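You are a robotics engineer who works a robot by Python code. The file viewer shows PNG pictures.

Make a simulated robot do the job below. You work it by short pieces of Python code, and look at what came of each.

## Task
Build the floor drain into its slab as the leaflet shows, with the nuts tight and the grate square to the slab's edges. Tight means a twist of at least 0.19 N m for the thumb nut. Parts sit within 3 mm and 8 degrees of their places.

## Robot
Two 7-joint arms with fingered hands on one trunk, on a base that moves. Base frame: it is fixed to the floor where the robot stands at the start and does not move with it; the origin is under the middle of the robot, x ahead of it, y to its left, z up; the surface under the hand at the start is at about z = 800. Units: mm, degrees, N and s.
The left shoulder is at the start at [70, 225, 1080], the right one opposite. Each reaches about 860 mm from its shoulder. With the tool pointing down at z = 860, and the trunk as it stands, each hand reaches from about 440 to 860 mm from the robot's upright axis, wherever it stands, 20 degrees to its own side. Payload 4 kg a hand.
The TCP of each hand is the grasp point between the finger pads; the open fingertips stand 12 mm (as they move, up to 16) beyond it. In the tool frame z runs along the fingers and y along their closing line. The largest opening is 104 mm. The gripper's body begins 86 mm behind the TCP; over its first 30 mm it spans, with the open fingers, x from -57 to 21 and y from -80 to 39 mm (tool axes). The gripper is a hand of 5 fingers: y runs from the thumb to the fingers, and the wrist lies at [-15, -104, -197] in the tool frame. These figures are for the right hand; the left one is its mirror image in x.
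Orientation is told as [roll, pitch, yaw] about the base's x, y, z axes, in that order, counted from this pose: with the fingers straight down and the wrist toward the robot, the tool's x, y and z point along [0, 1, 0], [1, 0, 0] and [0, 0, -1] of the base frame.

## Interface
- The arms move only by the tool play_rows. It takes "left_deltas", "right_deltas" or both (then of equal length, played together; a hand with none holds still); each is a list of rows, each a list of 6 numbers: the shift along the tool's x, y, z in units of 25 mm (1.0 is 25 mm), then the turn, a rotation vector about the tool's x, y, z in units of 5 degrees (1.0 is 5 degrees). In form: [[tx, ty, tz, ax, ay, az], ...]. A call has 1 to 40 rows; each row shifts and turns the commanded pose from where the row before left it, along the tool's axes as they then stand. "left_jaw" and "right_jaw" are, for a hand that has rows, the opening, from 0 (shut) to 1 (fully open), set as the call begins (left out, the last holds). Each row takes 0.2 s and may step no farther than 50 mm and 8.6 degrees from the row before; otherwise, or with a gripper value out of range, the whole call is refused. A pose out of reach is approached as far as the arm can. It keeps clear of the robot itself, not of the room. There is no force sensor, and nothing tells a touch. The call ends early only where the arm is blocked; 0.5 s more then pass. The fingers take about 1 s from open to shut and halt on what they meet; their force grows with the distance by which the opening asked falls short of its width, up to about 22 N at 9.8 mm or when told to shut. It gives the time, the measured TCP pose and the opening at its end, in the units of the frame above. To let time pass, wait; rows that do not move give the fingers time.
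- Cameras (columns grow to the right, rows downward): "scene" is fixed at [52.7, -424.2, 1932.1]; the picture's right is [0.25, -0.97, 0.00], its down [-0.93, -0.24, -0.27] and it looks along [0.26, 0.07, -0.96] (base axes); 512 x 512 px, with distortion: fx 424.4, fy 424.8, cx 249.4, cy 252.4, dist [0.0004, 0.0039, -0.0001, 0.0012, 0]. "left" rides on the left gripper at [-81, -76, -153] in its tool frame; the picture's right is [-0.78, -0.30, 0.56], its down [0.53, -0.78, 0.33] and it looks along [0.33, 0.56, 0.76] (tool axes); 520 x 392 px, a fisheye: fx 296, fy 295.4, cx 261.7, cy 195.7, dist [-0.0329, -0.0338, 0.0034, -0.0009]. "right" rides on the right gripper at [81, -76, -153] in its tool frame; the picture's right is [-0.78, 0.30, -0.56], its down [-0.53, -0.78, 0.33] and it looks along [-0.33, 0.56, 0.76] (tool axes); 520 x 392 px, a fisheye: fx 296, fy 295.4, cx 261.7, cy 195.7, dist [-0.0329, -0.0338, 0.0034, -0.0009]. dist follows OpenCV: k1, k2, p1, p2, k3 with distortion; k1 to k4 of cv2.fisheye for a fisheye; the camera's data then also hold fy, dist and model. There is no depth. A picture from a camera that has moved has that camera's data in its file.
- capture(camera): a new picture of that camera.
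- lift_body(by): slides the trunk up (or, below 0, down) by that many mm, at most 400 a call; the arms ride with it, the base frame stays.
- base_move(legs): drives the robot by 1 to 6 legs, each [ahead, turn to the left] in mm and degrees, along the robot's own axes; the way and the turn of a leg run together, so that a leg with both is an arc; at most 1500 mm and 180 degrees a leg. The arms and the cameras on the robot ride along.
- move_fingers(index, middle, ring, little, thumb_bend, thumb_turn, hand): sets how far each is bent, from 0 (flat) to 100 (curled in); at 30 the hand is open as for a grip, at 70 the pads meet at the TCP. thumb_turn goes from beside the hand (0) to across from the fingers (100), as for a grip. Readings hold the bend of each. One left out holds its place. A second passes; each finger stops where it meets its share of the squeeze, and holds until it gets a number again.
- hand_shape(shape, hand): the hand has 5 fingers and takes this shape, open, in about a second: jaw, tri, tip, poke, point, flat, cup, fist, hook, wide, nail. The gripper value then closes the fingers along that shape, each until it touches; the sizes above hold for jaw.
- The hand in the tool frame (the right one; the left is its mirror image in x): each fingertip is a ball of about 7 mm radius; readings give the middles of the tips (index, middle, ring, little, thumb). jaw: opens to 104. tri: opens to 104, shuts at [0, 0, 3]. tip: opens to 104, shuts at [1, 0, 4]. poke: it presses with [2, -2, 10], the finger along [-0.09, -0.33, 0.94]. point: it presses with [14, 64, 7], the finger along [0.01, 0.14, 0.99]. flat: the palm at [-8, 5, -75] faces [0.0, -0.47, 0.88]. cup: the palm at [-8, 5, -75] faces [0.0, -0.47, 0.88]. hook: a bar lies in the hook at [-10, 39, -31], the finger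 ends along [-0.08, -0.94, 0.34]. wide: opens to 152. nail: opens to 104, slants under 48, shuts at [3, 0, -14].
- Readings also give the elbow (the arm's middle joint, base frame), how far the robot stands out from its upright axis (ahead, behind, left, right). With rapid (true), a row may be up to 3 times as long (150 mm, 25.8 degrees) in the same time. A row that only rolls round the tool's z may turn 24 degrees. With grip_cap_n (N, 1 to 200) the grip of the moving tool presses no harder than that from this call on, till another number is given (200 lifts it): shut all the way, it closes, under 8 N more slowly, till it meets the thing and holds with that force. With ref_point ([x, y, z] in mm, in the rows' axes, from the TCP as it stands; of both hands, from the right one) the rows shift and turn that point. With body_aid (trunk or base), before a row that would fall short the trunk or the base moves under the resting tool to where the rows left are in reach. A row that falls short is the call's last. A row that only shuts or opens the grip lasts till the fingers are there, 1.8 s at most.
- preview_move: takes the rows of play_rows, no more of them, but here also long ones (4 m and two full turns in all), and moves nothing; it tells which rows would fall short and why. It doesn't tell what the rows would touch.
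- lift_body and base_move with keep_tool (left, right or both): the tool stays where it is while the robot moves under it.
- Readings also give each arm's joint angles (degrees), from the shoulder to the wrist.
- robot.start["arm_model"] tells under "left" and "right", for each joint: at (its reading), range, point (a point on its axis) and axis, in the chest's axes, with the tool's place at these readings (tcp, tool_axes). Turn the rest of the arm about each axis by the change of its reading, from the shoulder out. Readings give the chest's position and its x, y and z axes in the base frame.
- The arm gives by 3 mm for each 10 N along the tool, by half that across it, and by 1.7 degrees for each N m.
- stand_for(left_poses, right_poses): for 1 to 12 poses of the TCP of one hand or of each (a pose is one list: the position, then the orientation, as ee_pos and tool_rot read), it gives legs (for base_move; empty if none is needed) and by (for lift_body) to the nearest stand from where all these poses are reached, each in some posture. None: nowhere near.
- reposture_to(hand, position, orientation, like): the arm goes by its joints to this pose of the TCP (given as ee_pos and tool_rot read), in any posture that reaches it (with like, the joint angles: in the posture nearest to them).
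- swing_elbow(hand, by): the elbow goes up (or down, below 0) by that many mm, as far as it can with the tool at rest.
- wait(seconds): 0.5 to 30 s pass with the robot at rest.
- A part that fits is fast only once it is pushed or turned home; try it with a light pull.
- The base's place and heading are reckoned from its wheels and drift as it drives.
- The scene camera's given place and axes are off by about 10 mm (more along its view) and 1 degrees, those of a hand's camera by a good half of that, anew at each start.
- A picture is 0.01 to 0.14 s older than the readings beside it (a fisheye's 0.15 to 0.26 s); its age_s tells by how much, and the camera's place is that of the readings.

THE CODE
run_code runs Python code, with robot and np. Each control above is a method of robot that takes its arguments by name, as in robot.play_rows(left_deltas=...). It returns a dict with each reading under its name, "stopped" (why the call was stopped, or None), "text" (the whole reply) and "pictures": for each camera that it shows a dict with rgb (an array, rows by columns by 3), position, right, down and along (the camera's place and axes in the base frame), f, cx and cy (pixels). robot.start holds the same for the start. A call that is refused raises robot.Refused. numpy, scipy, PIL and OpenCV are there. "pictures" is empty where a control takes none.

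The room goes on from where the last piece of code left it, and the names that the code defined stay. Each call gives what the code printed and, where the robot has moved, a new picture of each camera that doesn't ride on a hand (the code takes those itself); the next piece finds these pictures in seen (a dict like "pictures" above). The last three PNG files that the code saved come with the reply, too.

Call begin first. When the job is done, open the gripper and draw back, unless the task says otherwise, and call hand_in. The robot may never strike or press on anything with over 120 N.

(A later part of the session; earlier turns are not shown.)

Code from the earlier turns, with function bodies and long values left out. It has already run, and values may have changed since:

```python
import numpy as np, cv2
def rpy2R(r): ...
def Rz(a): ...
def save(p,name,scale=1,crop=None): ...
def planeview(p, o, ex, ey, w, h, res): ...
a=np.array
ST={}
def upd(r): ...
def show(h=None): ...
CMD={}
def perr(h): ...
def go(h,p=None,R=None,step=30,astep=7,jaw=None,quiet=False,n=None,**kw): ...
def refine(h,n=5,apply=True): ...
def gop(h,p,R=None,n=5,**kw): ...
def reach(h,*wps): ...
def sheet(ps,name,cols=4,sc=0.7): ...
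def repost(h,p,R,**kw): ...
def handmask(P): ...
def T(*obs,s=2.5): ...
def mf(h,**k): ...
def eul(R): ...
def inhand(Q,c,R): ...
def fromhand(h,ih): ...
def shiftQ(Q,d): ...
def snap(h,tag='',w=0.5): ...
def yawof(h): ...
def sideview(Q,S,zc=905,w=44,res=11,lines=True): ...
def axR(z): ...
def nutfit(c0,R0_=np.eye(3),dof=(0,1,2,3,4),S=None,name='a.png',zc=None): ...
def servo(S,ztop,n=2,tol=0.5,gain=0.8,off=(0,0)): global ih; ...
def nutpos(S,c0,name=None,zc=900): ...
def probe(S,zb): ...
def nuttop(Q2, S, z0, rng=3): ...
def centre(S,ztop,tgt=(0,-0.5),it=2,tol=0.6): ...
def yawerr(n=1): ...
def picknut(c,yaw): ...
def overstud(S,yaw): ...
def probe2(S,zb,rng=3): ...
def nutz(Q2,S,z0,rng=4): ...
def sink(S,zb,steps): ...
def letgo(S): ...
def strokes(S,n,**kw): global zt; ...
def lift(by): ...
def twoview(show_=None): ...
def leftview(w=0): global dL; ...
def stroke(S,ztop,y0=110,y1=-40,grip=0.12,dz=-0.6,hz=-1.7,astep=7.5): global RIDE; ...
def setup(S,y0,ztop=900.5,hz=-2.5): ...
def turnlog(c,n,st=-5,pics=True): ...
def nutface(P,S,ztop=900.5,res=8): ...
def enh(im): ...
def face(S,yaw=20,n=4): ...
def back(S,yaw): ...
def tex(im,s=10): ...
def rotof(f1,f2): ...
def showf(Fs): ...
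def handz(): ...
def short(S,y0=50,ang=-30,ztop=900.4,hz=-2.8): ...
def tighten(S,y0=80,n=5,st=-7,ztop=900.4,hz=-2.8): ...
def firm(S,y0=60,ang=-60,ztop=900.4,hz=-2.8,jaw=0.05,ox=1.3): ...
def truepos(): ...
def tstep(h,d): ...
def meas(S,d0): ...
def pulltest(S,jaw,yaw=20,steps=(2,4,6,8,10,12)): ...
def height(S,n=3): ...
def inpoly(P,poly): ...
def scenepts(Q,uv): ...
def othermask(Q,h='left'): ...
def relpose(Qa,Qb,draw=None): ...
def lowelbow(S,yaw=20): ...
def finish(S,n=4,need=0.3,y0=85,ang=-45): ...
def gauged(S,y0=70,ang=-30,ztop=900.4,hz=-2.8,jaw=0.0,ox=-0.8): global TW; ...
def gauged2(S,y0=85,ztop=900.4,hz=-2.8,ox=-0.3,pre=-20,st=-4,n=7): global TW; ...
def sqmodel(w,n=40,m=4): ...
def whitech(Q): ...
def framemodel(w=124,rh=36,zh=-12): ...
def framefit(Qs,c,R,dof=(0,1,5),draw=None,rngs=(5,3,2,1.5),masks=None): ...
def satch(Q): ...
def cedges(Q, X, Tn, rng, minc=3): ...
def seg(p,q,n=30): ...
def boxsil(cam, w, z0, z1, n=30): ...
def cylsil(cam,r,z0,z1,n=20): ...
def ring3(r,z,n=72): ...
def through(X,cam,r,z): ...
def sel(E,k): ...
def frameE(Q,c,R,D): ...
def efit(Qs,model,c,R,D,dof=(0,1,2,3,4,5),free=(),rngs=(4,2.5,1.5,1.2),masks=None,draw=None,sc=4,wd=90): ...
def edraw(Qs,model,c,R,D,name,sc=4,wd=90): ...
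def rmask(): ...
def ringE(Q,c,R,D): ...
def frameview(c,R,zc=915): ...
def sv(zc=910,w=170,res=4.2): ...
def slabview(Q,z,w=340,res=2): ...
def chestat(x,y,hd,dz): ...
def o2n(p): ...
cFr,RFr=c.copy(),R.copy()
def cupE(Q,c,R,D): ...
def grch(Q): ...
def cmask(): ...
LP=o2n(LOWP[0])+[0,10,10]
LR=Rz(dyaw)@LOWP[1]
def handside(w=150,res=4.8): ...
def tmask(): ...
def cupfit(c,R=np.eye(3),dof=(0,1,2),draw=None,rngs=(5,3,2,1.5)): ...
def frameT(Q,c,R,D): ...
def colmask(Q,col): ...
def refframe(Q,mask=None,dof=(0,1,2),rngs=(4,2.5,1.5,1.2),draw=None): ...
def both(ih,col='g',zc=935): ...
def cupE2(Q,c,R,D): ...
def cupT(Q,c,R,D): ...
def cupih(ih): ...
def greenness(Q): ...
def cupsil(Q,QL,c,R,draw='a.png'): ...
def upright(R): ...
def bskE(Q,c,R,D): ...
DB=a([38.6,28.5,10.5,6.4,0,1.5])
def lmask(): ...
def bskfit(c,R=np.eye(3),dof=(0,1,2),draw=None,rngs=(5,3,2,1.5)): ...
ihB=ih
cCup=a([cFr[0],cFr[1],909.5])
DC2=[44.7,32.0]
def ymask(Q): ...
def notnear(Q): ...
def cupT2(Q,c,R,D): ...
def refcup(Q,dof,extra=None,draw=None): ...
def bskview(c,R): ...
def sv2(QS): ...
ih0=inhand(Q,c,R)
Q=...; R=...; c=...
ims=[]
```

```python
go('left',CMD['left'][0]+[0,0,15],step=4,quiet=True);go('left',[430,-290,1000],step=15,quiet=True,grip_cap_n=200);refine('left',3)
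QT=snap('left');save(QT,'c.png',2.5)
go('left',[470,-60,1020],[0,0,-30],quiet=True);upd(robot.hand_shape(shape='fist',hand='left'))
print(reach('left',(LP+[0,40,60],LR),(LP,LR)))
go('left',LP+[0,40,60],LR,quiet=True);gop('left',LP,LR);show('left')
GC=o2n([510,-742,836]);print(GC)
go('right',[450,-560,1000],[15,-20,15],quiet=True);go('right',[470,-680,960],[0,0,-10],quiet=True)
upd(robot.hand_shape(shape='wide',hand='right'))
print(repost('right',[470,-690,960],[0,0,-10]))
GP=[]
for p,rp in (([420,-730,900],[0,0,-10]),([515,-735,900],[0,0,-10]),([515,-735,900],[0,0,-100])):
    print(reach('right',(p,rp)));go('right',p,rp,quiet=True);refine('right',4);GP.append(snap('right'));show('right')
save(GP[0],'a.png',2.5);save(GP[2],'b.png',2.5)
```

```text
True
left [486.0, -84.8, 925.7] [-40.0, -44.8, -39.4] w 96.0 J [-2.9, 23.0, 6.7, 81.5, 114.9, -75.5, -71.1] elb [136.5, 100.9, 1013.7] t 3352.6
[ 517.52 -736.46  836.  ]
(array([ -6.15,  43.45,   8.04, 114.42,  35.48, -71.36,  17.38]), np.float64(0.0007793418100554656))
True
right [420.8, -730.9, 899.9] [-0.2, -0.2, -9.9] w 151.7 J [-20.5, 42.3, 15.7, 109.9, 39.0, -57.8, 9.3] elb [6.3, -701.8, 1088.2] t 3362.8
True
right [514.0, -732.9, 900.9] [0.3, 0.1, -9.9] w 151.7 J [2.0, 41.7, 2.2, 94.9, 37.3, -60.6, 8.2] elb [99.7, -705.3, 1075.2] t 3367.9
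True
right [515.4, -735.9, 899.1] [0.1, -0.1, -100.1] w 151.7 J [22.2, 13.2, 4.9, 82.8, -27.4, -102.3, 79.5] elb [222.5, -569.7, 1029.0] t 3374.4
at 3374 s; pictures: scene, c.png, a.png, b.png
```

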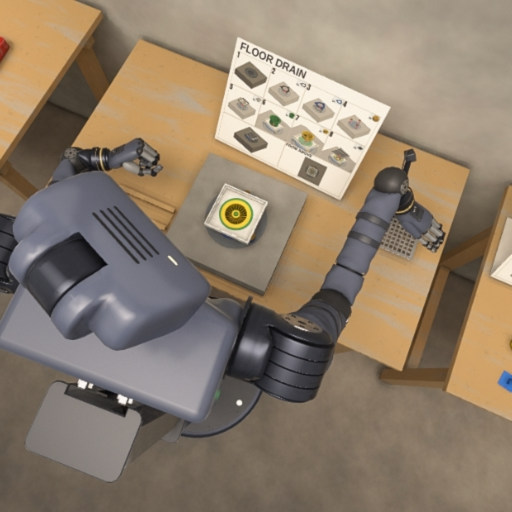

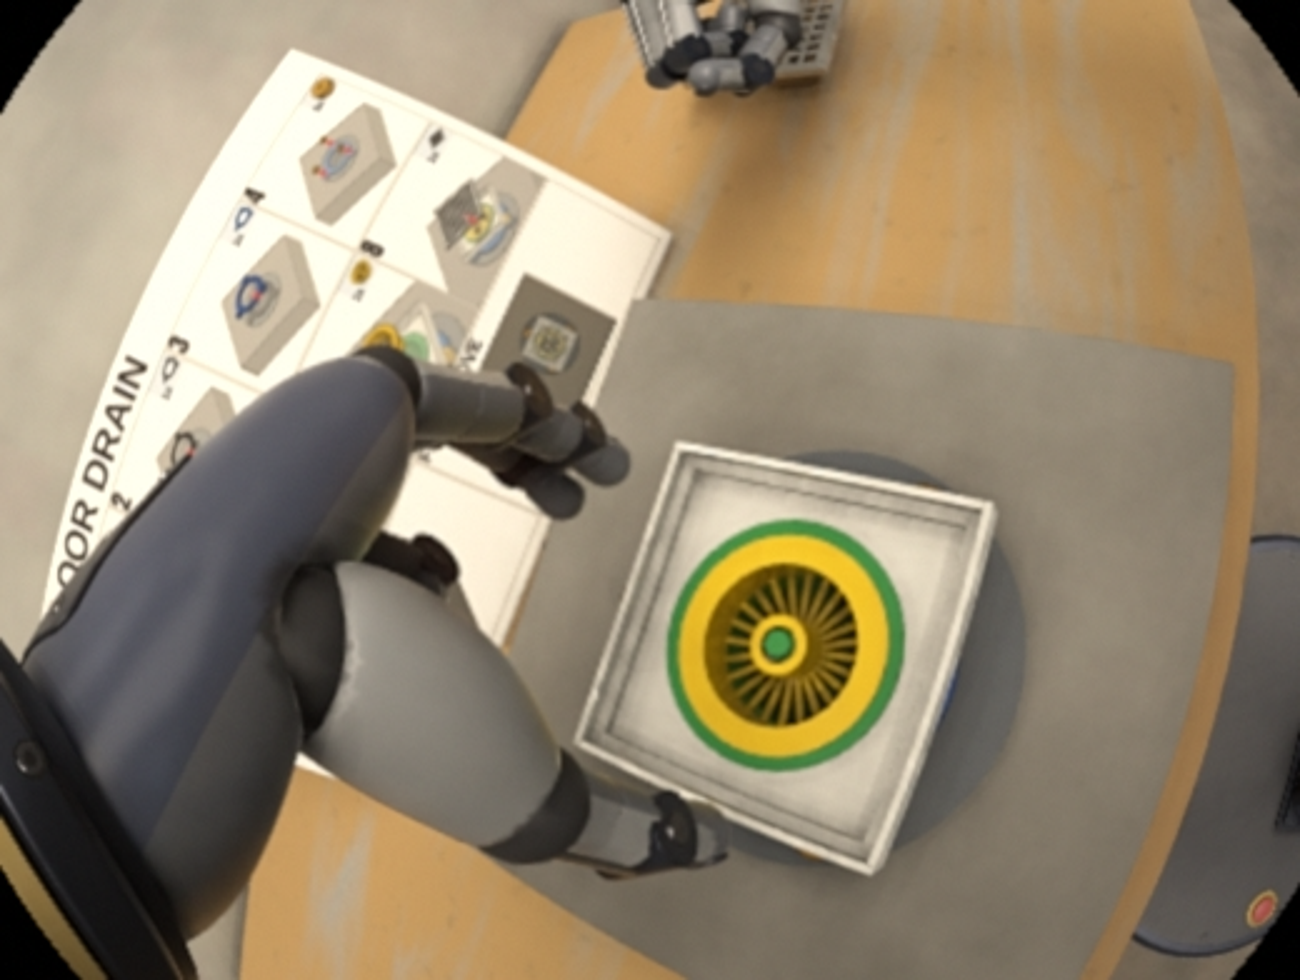

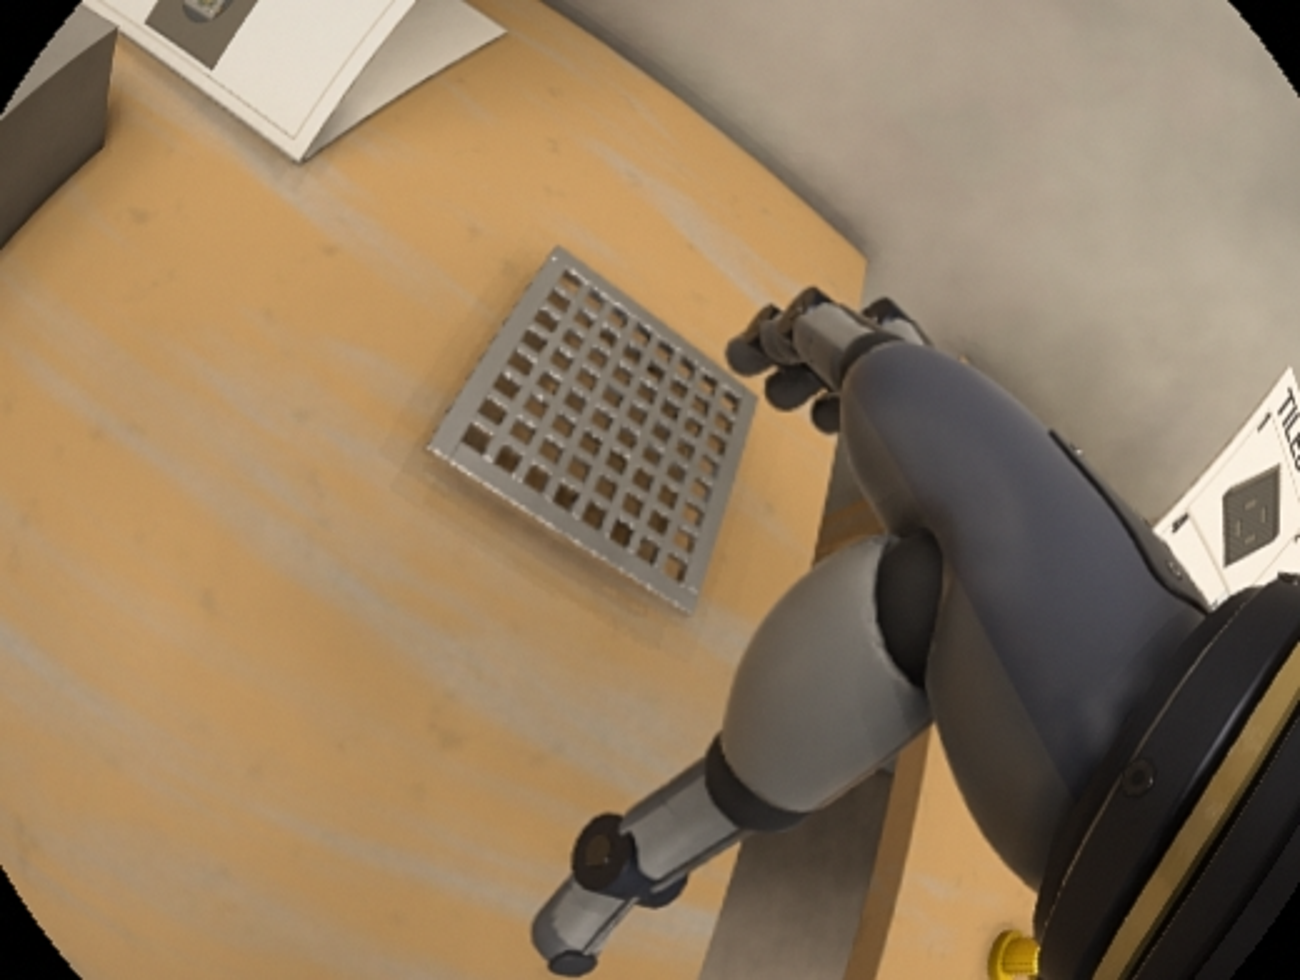

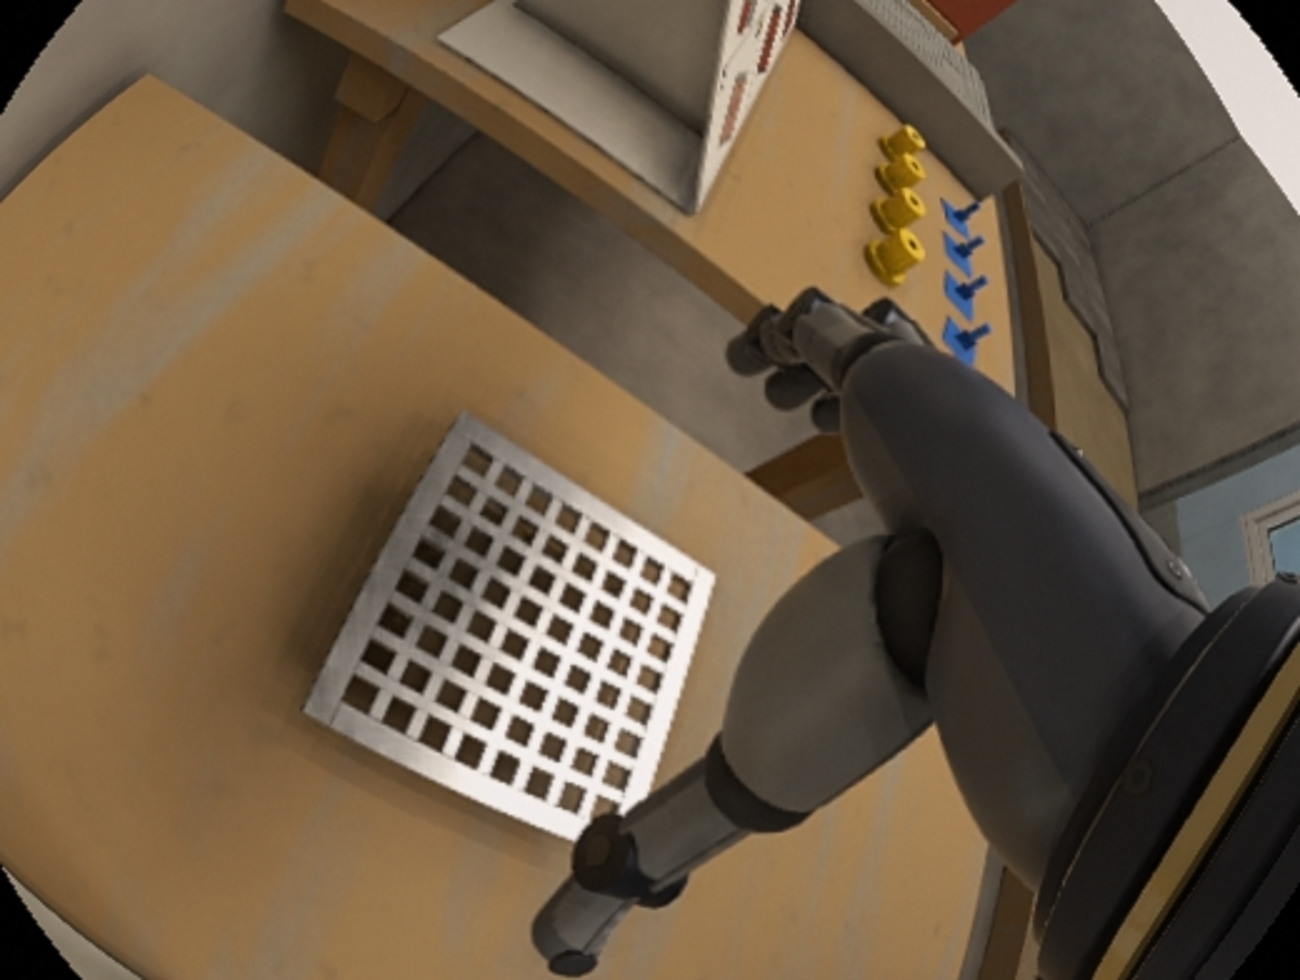

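```python
def grE(Q,c,R,D):
    cam=R.T@(Q['position']-c);E=boxsil(cam,D[0],0,-D[1],36);return np.vstack([e[0] for e in E]),np.vstack([e[1] for e in E])
print(T((GP[0],(556,245)),(GP[2],(305,710))),T((GP[0],(757,398)),(GP[2],(465,411))),T((GP[0],(695,607)),(GP[2],(716,576))))
DG=[116,4]
c,R,i=efit(GP,grE,GC,Rz(-9.4),DG,dof=(0,1,2,5),free=(0,1),rngs=(6,4,2.5,1.5,1.2),masks=[handmask(q) for q in GP]);print(c,eul(R),i)
cG,RG,DG=c.copy(),R.copy(),i['D']
edraw(GP[:2],grE,c,R,DG,'a.png')
def alongview(Q,c,R,w=140,res=5,z=None,lines=()):
    im=planeview(Q,[c[0],c[1],c[2] if z is None else z],-R[:,1],-R[:,0],w,w,res).copy();H=im.shape[0]//2
    for v in lines:
        for s in (-1,1): im[::6,int(round(H+s*v*res))]=(255,0,0);im[int(round(H+s*v*res)),::6]=(255,0,0)
    return im
QT2=refframe(QT,colmask(QT,'g')|lmask(),dof=(0,1))
save(np.hstack([alongview(GP[2],cG,RG,lines=(58,)),alongview(QT2,cFr,RFr,lines=(58,62))]),'b.png')
QL=snap('left');save(sideview(QL,cG,830,160,6)[300:660],'c.png')
```

```text
(array([ 584. , -691. ,  836.6]), 0.2) (array([ 565.7, -804.4,  836.8]), 0.2) (array([ 454.6, -784.9,  840.2]), 0.3)
[ 518.25 -739.58  836.66] [ 0.    0.   -8.88] {'D': array([116.17,  -0.57]), 'n': [91, 91, 74], 'inl': 218, 'mad': 0.2}
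  frame seen at [-0.85 -2.77  0.  ] [94] 91 0.26
at 3375 s; pictures: scene, a.png, b.png, c.png
```

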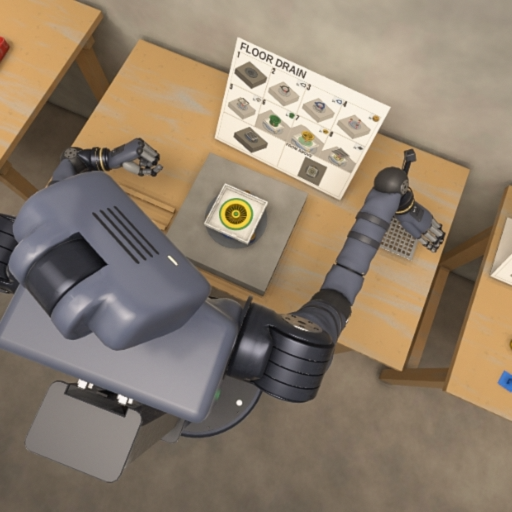

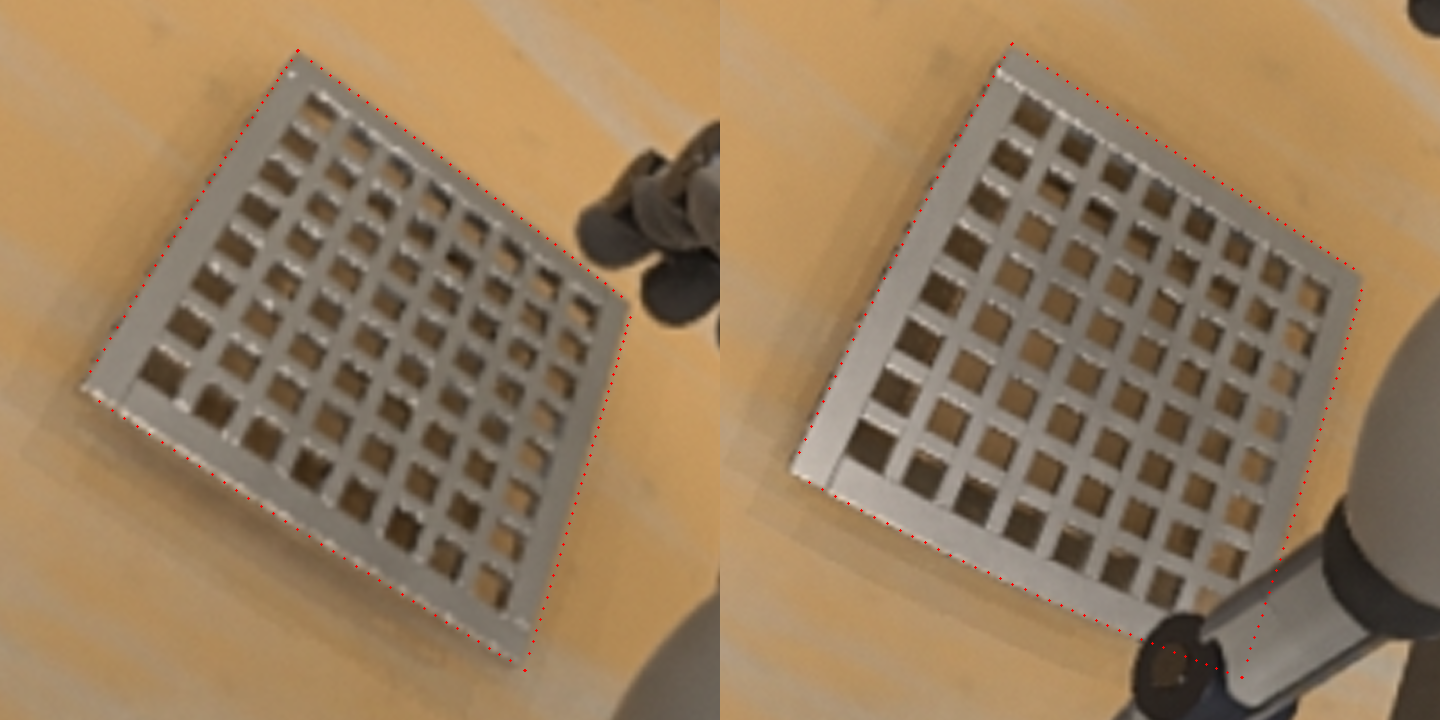

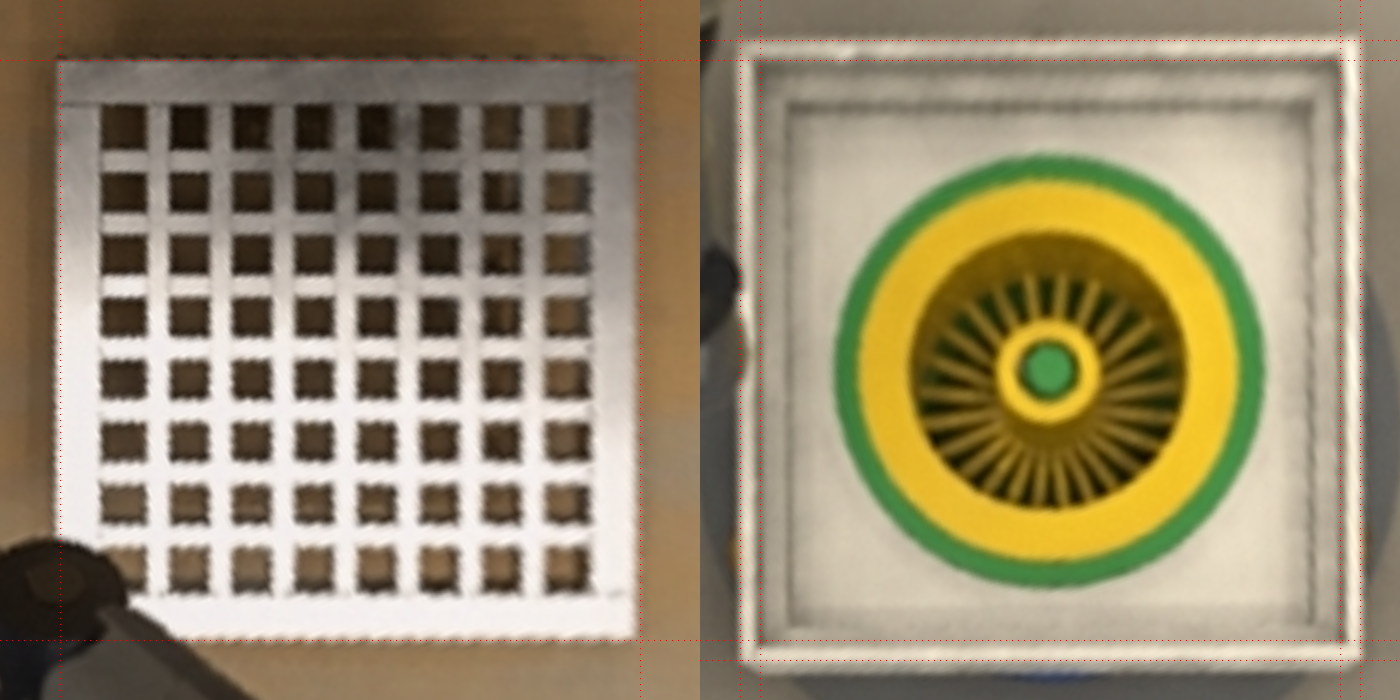

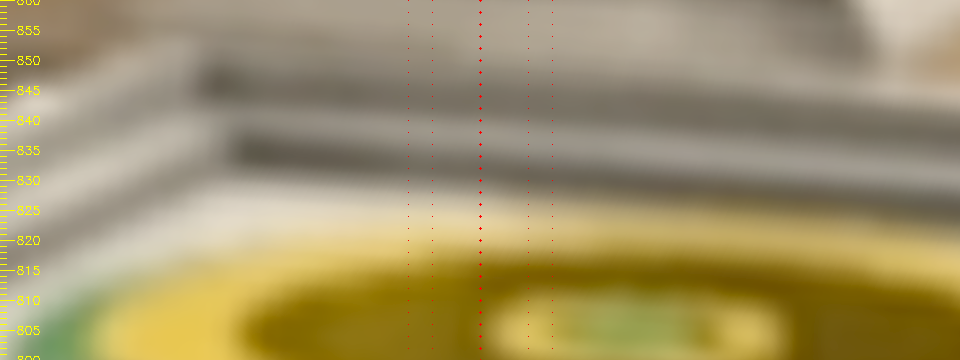

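```python
go('right',[490,-700,960],[0,0,-40],quiet=True);go('right',[440,-500,1000],[0,0,0],quiet=True);go('right',[430,-300,985],[0,0,8],quiet=True);refine('right',3);show('right')
def handside(w=190,res=3.75):
    QL=snap('left');p,R=CMD['right'];im=planeview(QL,p+[0,0,35],-R[:,1],[0,0,-1],w,w*0.6,res).copy();im=np.clip(255*(im/255.)**0.7,0,255).astype(np.uint8)
    H,W=im.shape[:2]
    for y in (-58,0,58): im[::4,int(W/2+y*res)]=(0,255,0)
    for z in (-10,0,10): im[int(H/2+(35+z)*res),::4]=(255,0,0)
    return im
ims=[]
go('right',jaw=0.76,n=4,quiet=True,grip_cap_n=200);print(ST['right_grip_width'],ST['right_fingertips'],ST['right_bend']);ims.append(handside())
for b in ((27,27,27,20,100),(25,25,25,30,100),(22,22,22,36,100),(27,27,27,30,85),(27,27,27,40,70)):
    mf('right',index=b[0],middle=b[1],ring=b[2],little=5,thumb_bend=b[3],thumb_turn=b[4]);ims.append(handside())
sheet(ims,'a.png',2,1)
```

```text
right [430.6, -297.5, 987.3] [0.4, 0.2, 7.8] w 151.7 J [15.4, 11.2, -47.8, 128.2, -3.2, -100.5, 37.5] elb [184.6, -541.3, 1007.2] t 3383.2
116.3 [[5.4, 63.9, -0.6], [-10.9, 63.4, 1.2], [-27.2, 64.3, -3.2], [-43.1, 63.4, -23.0], [-0.5, -65.0, -1.8]] [28.0, 27.0, 26.0, 22.0, 15.0, 97.0]
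fingers 112.6 [29.0, 27.0, 27.0, 12.0, 24.0, 96.0] [[6.7, 60.3, 1.8], [-11.2, 64.0, 4.3], [-26.9, 63.6, -0.5], [-49.8, 69.0, -28.3], [0.8, -67.3, -1.4]]
fingers 110.2 [26.0, 25.0, 25.0, 2.0, 34.0, 97.0] [[7.1, 65.7, -0.6], [-11.0, 67.2, 3.0], [-28.0, 65.8, -2.0], [-52.0, 75.2, -34.9], [-0.7, -58.8, 1.3]]
fingers 108.9 [23.0, 22.0, 22.0, 5.0, 33.0, 98.0] [[8.3, 69.8, -2.0], [-11.9, 72.0, 2.0], [-27.9, 70.4, -4.0], [-52.1, 72.7, -32.3], [0.1, -54.3, 3.1]]
fingers 110.2 [27.0, 27.0, 27.0, 5.0, 34.0, 83.0] [[6.6, 63.0, 1.5], [-10.8, 64.6, 3.6], [-28.6, 63.5, -1.1], [-52.1, 72.7, -32.3], [22.3, -60.6, -0.1]]
fingers 107.3 [27.0, 27.0, 27.0, 5.0, 34.0, 72.0] [[6.6, 63.0, 1.5], [-10.8, 64.6, 3.6], [-28.6, 63.5, -1.1], [-52.1, 72.7, -32.3], [44.5, -54.1, -4.6]]
at 3394 s; pictures: scene, a.png
```

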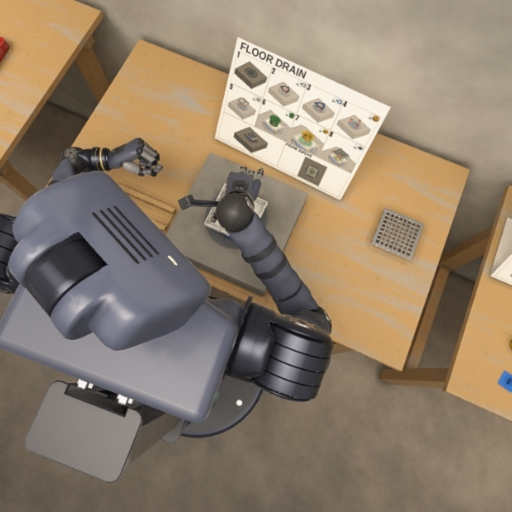

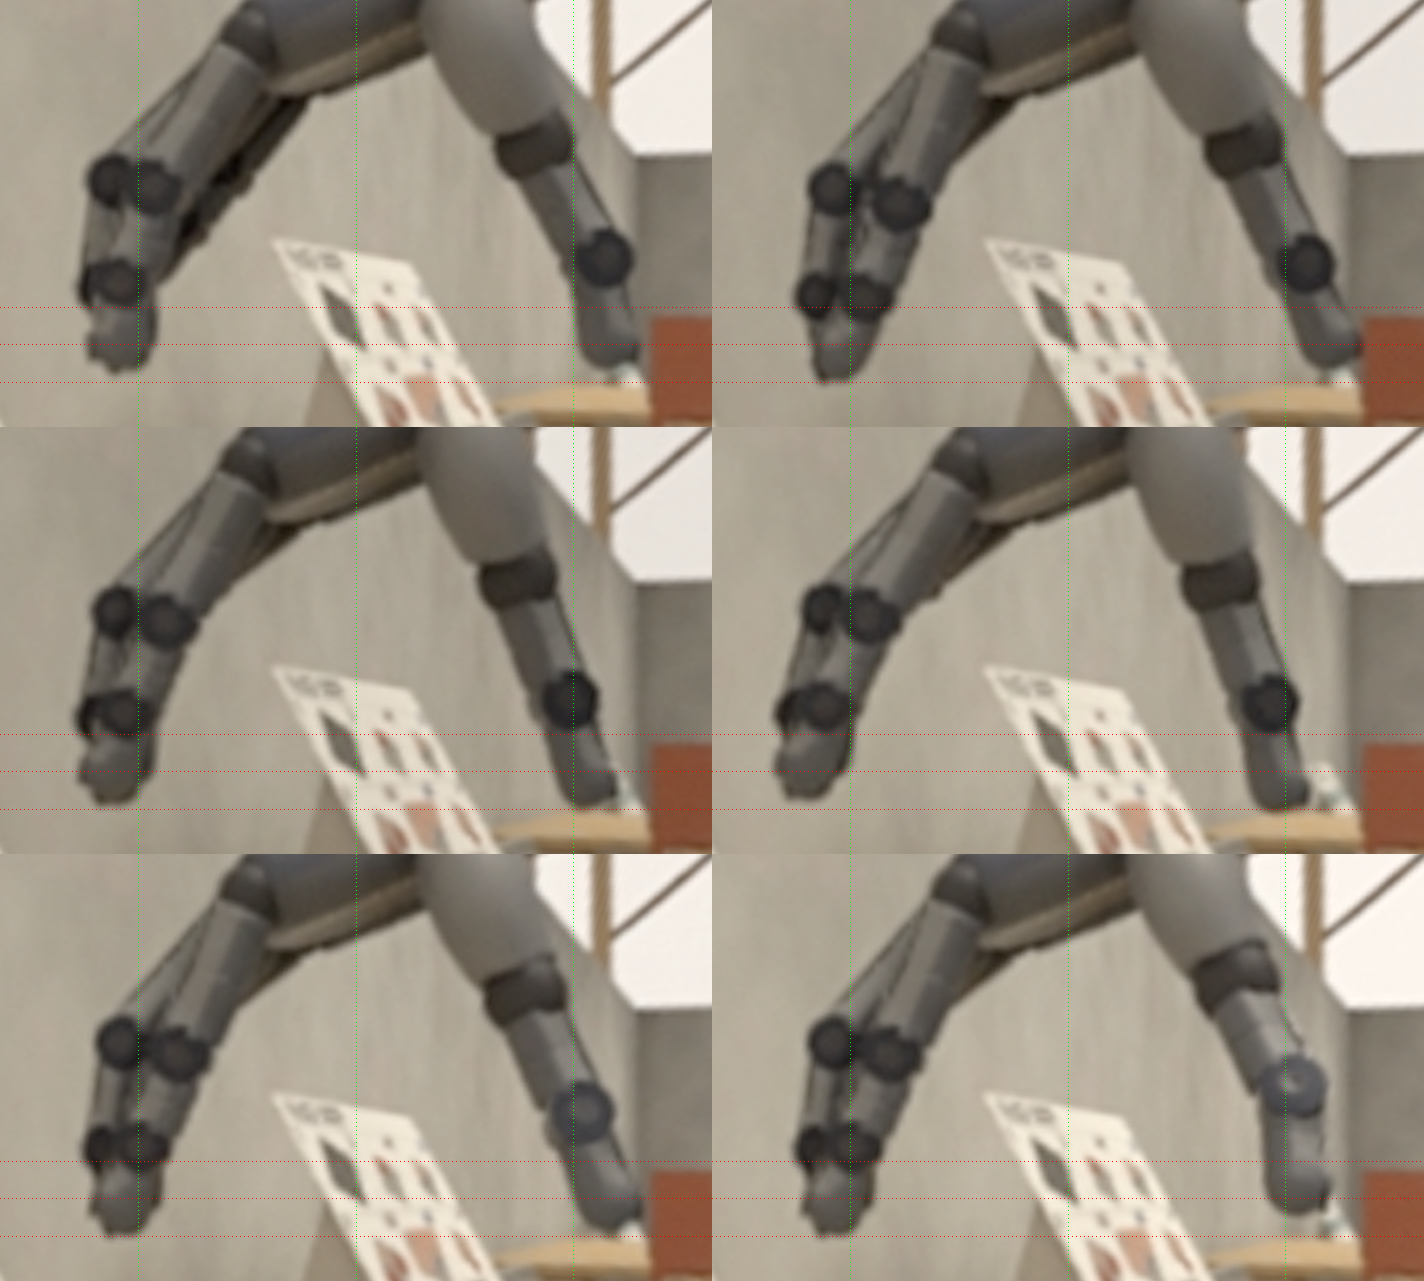

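```python
upd(robot.hand_shape(shape='wide',hand='right'))
DG=a([115.8,4.0])
def grE(Q,c,R,D):
    cam=R.T@(Q['position']-c);E=[]
    if cam[2]>80:
        for j in range(4):
            X,Tn=seg([D[0]/2,-D[0]/2,0],[D[0]/2,D[0]/2,0],40);Rj=Rz(90*j)
            if (Rj.T@cam)[0]<D[0]/2+8: E.append((X@Rj.T,Tn@Rj.T))
        P=[];Tt=[]
        for ix in range(1,7):
            for iy in range(1,7):
                m=a([ix-3.5,iy-3.5,0])*12.55
                for ax in (0,1):
                    s=np.sign(cam[ax]-m[ax]);p=m.copy();p[ax]+=s*4.0;P.append(p);Tt.append(np.eye(3)[1-ax])
        if len(D)>2: E.append((a(P),a(Tt)))
    else: E=boxsil(cam,D[0],0,-D[1],36)
    return np.vstack([e[0] for e in E]),np.vstack([e[1] for e in E])
DG3=a([115.8,4.0,0])
def grfit(c,R,dof=(0,1,2,3,4,5),draw=None,rngs=(4,2.5,1.5,1.2),ref=False):
    Q=snap('right');c,R,i=efit([Q],grE,c,R,DG,dof=dof,rngs=rngs,masks=[rmask()]);c,R,i=efit([Q],grE,c,R,DG3,dof=dof,rngs=(1.5,1.2),masks=[rmask()],draw=draw)
    ih=inhand(Q,c,R);print(c,eul(R),i['n'],i['inl'],i['mad'],'in hand',ih[0],'w',ST['right_grip_width']);return Q,c,R,ih
go('right',[450,-520,1000],[0,0,0],quiet=True);go('right',[500,-700,950],[0,0,-8.9],jaw=0.92,quiet=True)
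Rt=rpy2R([0,0,-8.9]);ihG=a([-6,0,-8.7])
gop('right',cG-Rt@ihG+[0,0,35],Rt);show('right')
Q,c,R,ih=grfit(cG,RG,dof=(0,1,2,5),rngs=(6,4,2.5,1.5))
Rt=rpy2R([0,0,eul(R)[2]]);go('right',c-Rt@ihG+[0,0,8],Rt,step=6,quiet=True);refine('right',4)
Q,c,R,ih=grfit(c,R,dof=(0,1,2,5),draw='a.png');Q,c2,R2,ih2=grfit(c,R);show('right')
```

```text
right [518.8, -733.6, 864.1] [0.2, -0.1, -8.8] w 141.7 J [2.9, 42.6, -3.5, 88.9, 38.2, -52.7, 7.9] elb [103.4, -704.4, 1077.6] t 3404.2
numpy/_core/fromnumeric.py:3860: RuntimeWarning: Mean of empty slice.
  return _methods._mean(a, axis=axis, dtype=dtype,
numpy/_core/_methods.py:144: RuntimeWarning: invalid value encountered in scalar divide
  ret = ret.dtype.type(ret / rcount)
[ 404.33 -677.56 1001.84] [ 0.    0.   -4.27] [0] 0 nan in hand [  37.65 -122.14 -138.87] w 141.7
[ 273.46 -624.79 1151.08] [ 0.    0.   -2.21] [1] 1 0.0 in hand [  37.91 -133.27 -150.89] w 141.7
[ 273.57 -624.8  1151.18] [-0.21 -0.1  -1.98] [1] 1 0.0 in hand [  37.91 -133.15 -150.98] w 141.7
right [403.1, -672.6, 999.9] [0.2, -0.2, -4.4] w 141.7 J [-25.2, 50.9, 22.0, 128.9, 45.4, -69.3, 19.0] elb [0.8, -736.7, 1128.7] t 3415.4
at 3415 s; pictures: scene, a.png
```

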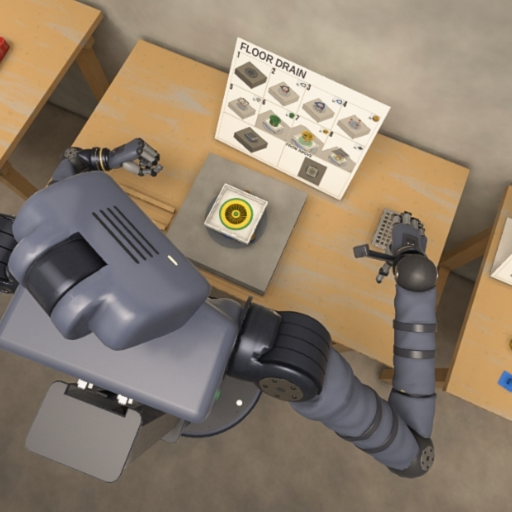

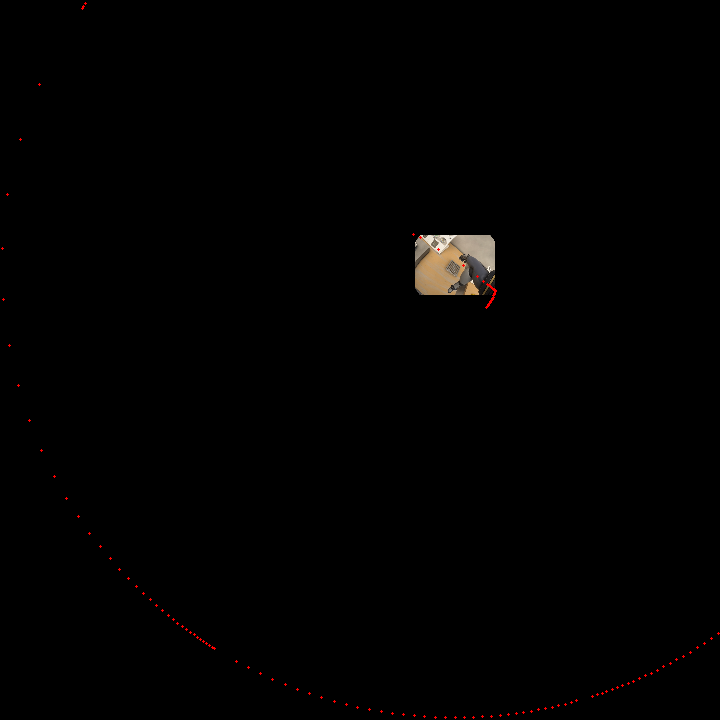

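```python
def grfit(c,R,dof=(0,1,2,3,4,5),draw=None,rngs=(3.5,2.5,1.5,1.2),Q=None,tol=7):
    Q=Q or snap('right');c0=a(c).copy();R0_=R.copy()
    c,R,i=efit([Q],grE,c,R,DG3,dof=[d for d in dof if d in (0,1,5)],rngs=rngs[:2],masks=[rmask()])
    c,R,i=efit([Q],grE,c,R,DG3,dof=dof,rngs=rngs,masks=[rmask()],draw=draw)
    ih=inhand(Q,c,R);print(c,eul(R),i['n'],i['inl'],i['mad'],'in hand',ih[0],'w',ST['right_grip_width'])
    assert np.linalg.norm(c-c0)<tol and i['inl']>45,'bad fit'
    return Q,c,R,ih
Rt=rpy2R([0,0,-8.9])
gop('right',cG-Rt@ihG+[0,0,35],Rt);show('right')
Q=snap('right');edraw([Q],grE,cG,RG,DG3,'b.png');save(alongview(Q,cG,RG,lines=(58,)),'c.png')
Q,c,R,ih=grfit(cG,RG,dof=(0,1,5),draw='a.png',Q=Q)
```

```text
right [519.4, -735.0, 862.9] [0.1, 0.1, -9.0] w 141.7 J [3.4, 43.1, -4.5, 88.4, 38.0, -52.6, 8.5] elb [104.6, -704.9, 1079.3] t 3421.5
[ 518.17 -737.81  836.66] [ 0.    0.   -8.86] [104] 103 0.16 in hand [-4.27 -0.35 26.3 ] w 141.7
at 3422 s; pictures: scene, b.png, c.png, a.png
```

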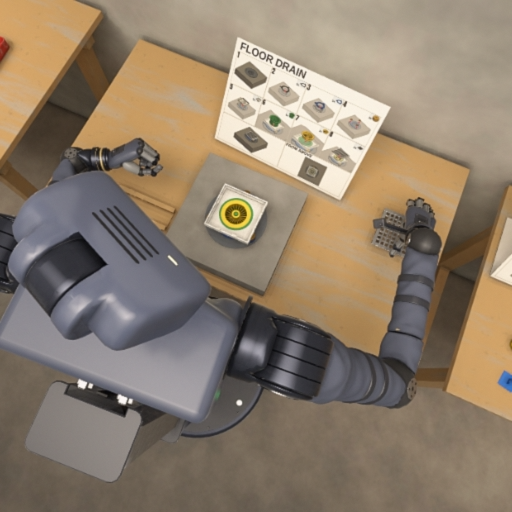

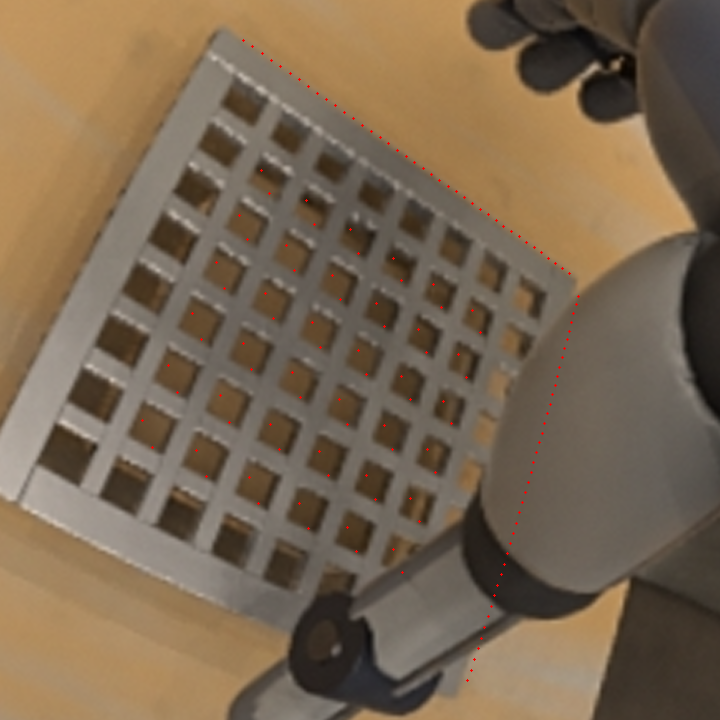

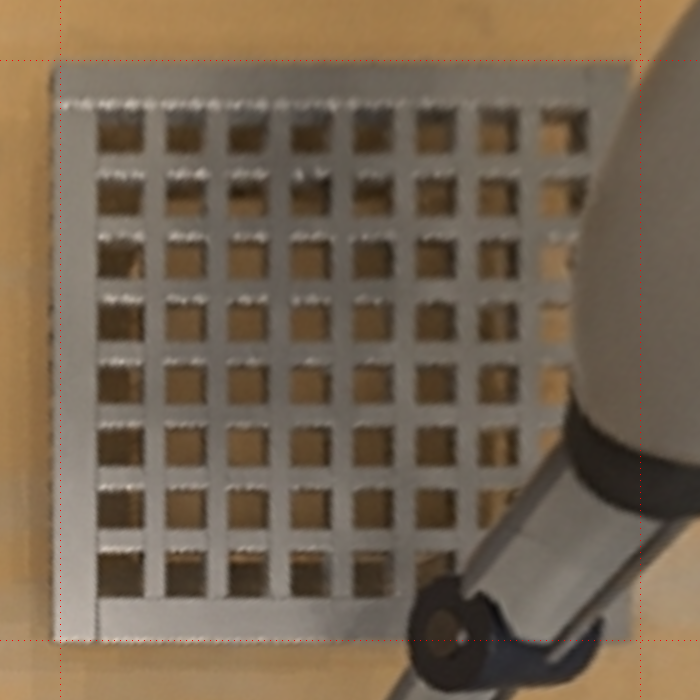

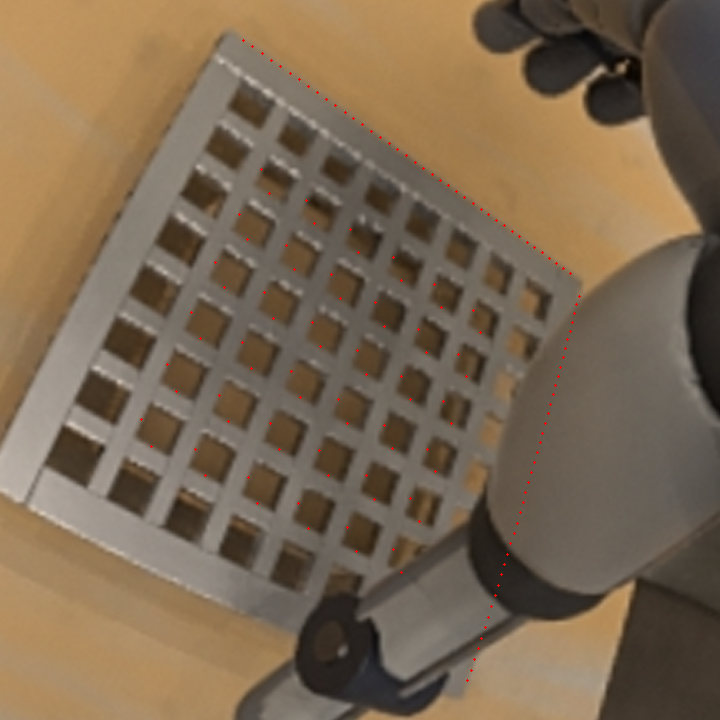

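```python
def grE(Q,c,R,D):
    cam=R.T@(Q['position']-c);E=[]
    if cam[2]>90:
        for j in range(4):
            Rj=Rz(90*j);z=0 if (Rj.T@cam)[0]<D[0]/2 else -2.0
            X,Tn=seg([D[0]/2,-D[0]/2,z],[D[0]/2,D[0]/2,z],24);E.append((X@Rj.T,Tn@Rj.T))
        P=[];Tt=[]
        for ix in range(1,7):
            for iy in range(1,7):
                m=a([ix-3.5,iy-3.5,0])*12.55
                for ax in (0,1):
                    s=np.sign(cam[ax]-m[ax]);p=m.copy();p[ax]+=s*4.0;P.append(p);Tt.append(np.eye(3)[1-ax])
        E.append((a(P),a(Tt)))
    else: E=boxsil(cam,D[0],0,-D[1],36)
    return np.vstack([e[0] for e in E]),np.vstack([e[1] for e in E])
Q,c,R,ih=grfit(c,R,Q=Q);Q,c,R,ih=grfit(c,Rz(eul(R)[2]),dof=(0,1,2,5),Q=Q)
Rt=rpy2R([0,0,eul(R)[2]]);go('right',c-Rt@ihG+[0,0,12],Rt,step=6,quiet=True);refine('right',4)
Q,c,R,ih=grfit(c,R,dof=(0,1,2,5))
go('right',CMD['right'][0]+Rt@(ih[0]-ihG),step=3,quiet=True)
Q,c,R,ih=grfit(c,R,dof=(0,1,2,5),draw='a.png');show('right');save(Q,'b.png',2.5)
```

```text
[ 518.59 -738.68  834.89] [ 0.26 -1.32 -8.71] [121] 120 0.1 in hand [-5.07  0.2  28.07] w 141.7
[ 518.35 -738.4   835.77] [ 0.    0.   -8.74] [120] 106 0.23 in hand [-4.82 -0.08 27.19] w 141.7
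[ 519.42 -739.84  835.08] [ 0.    0.   -8.93] [109] 95 0.26 in hand [-6.84  0.51  2.7 ] w 141.7
[ 519.4  -740.74  834.95] [ 0.   0.  -8.9] [89] 78 0.2 in hand [-6.89  0.09 -8.57] w 141.7
right [520.1, -733.1, 827.9] [0.0, 0.1, -8.6] w 141.7 J [4.0, 40.7, -6.4, 82.9, 37.6, -47.6, 5.8] elb [107.8, -697.7, 1066.7] t 3428.1
at 3428 s; pictures: scene, a.png, b.png
```

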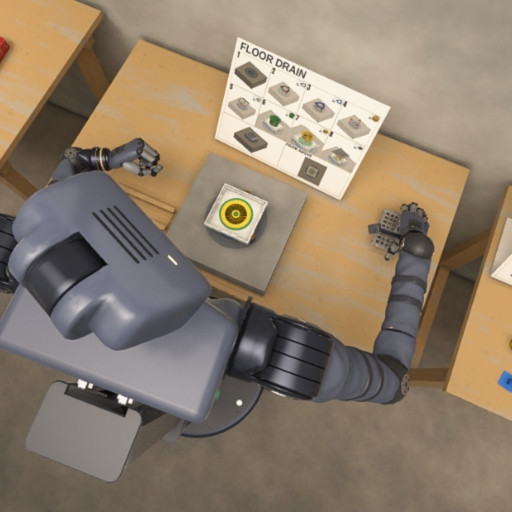

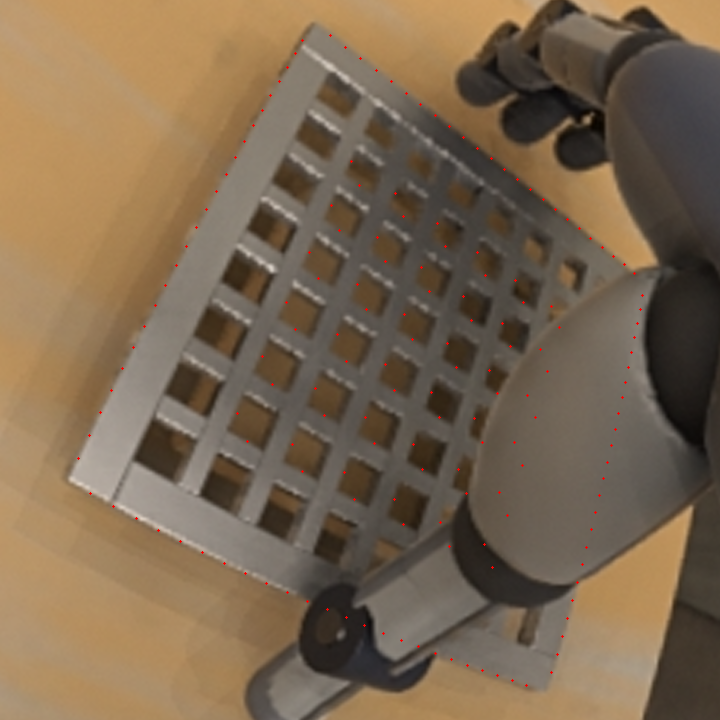

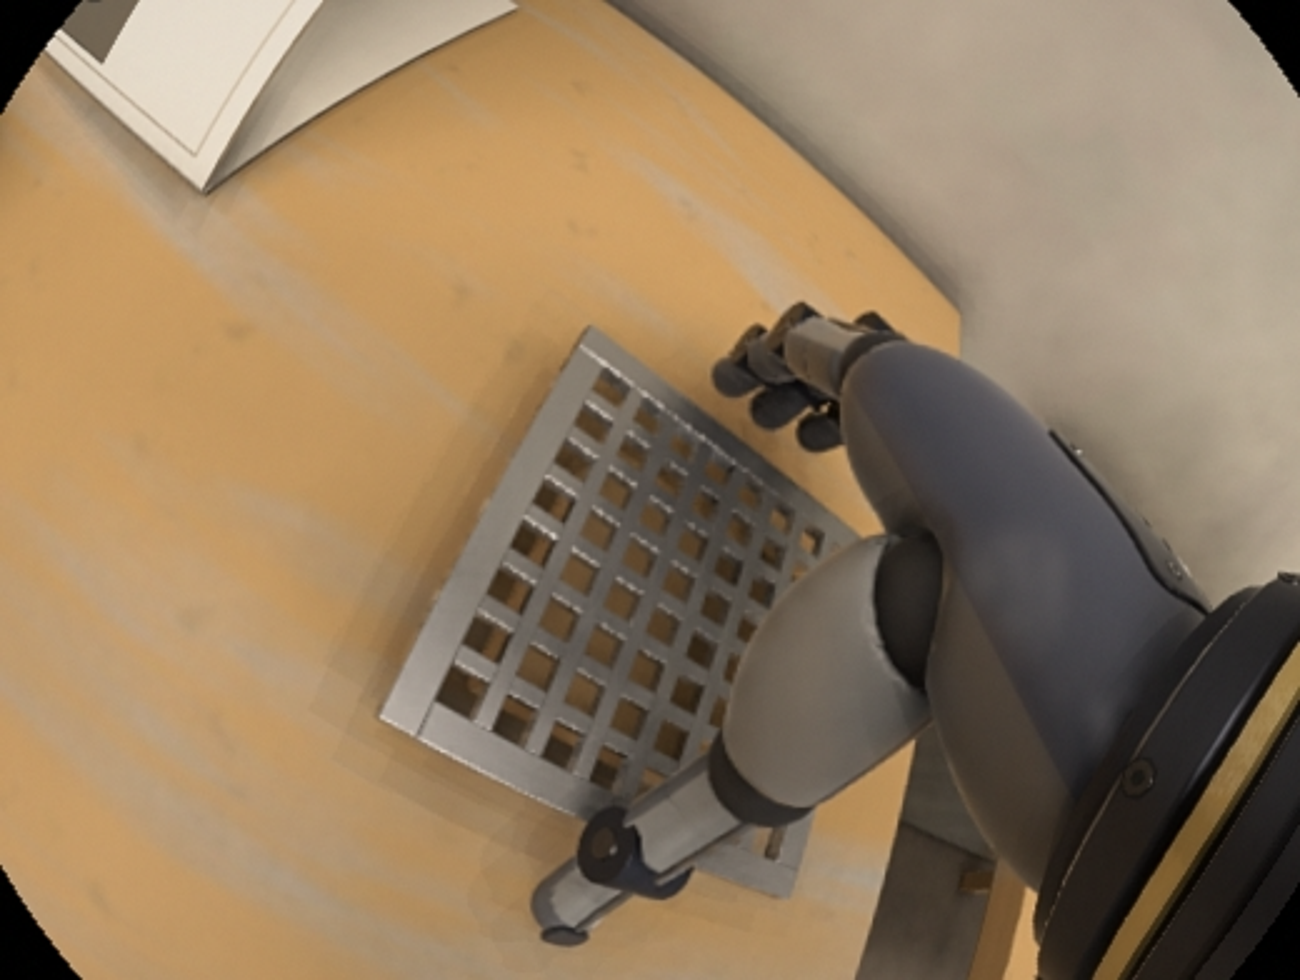

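```python
go('right',CMD['right'][0]+Rt@a([-0.5,0,1.0]),quiet=True)
go('right',jaw=0.8,n=3,quiet=True,grip_cap_n=14)
go('right',jaw=0.66,n=8,quiet=True,grip_cap_n=14);upd(robot.wait(seconds=0.5));print(ST['right_fingertips'])
Q,c,R,ih=grfit(c,R)
go('right',CMD['right'][0]+[0,0,10],step=2.5,quiet=True)
Q=snap('right');save(Q,'b.png',2.5);print(ST['right_fingertips'],ST['right_grip_width'])
Q,c,R,ih=grfit(*fromhand('right',ih),Q=Q,draw='a.png')
upd(robot.wait(seconds=5))
Q,c,R,ih=grfit(c,R,draw='a.png');print(ST['right_fingertips'])
```

```text
[[6.1, 64.3, -1.1], [-10.3, 61.9, 2.8], [-27.2, 63.5, -1.1], [-42.4, 57.3, -19.7], [0.4, -63.5, -1.3]]
[ 520.14 -740.5   832.88] [-1.27 -0.66 -9.13] [89] 83 0.15 in hand [-6.05  0.79 -7.5 ] w 112.7
[[5.9, 64.5, 0.4], [-10.3, 61.9, 2.8], [-26.6, 62.4, -1.5], [-42.4, 57.3, -19.7], [-1.5, -64.3, -0.7]] 112.5
[ 519.64 -740.41  842.82] [-0.32 -1.75 -8.95] [94] 87 0.22 in hand [-6.03  0.29 -7.45] w 112.5
[ 518.34 -740.28  841.94] [-0.46 -1.64 -8.86] [94] 84 0.21 in hand [-6.09 -1.02 -6.55] w 104.6
[[5.6, 57.0, 2.2], [-11.8, 59.7, 1.7], [-26.5, 57.1, 1.4], [-42.4, 57.3, -19.7], [-1.9, -58.8, 1.5]]
at 3441 s; pictures: scene, b.png, a.png
```

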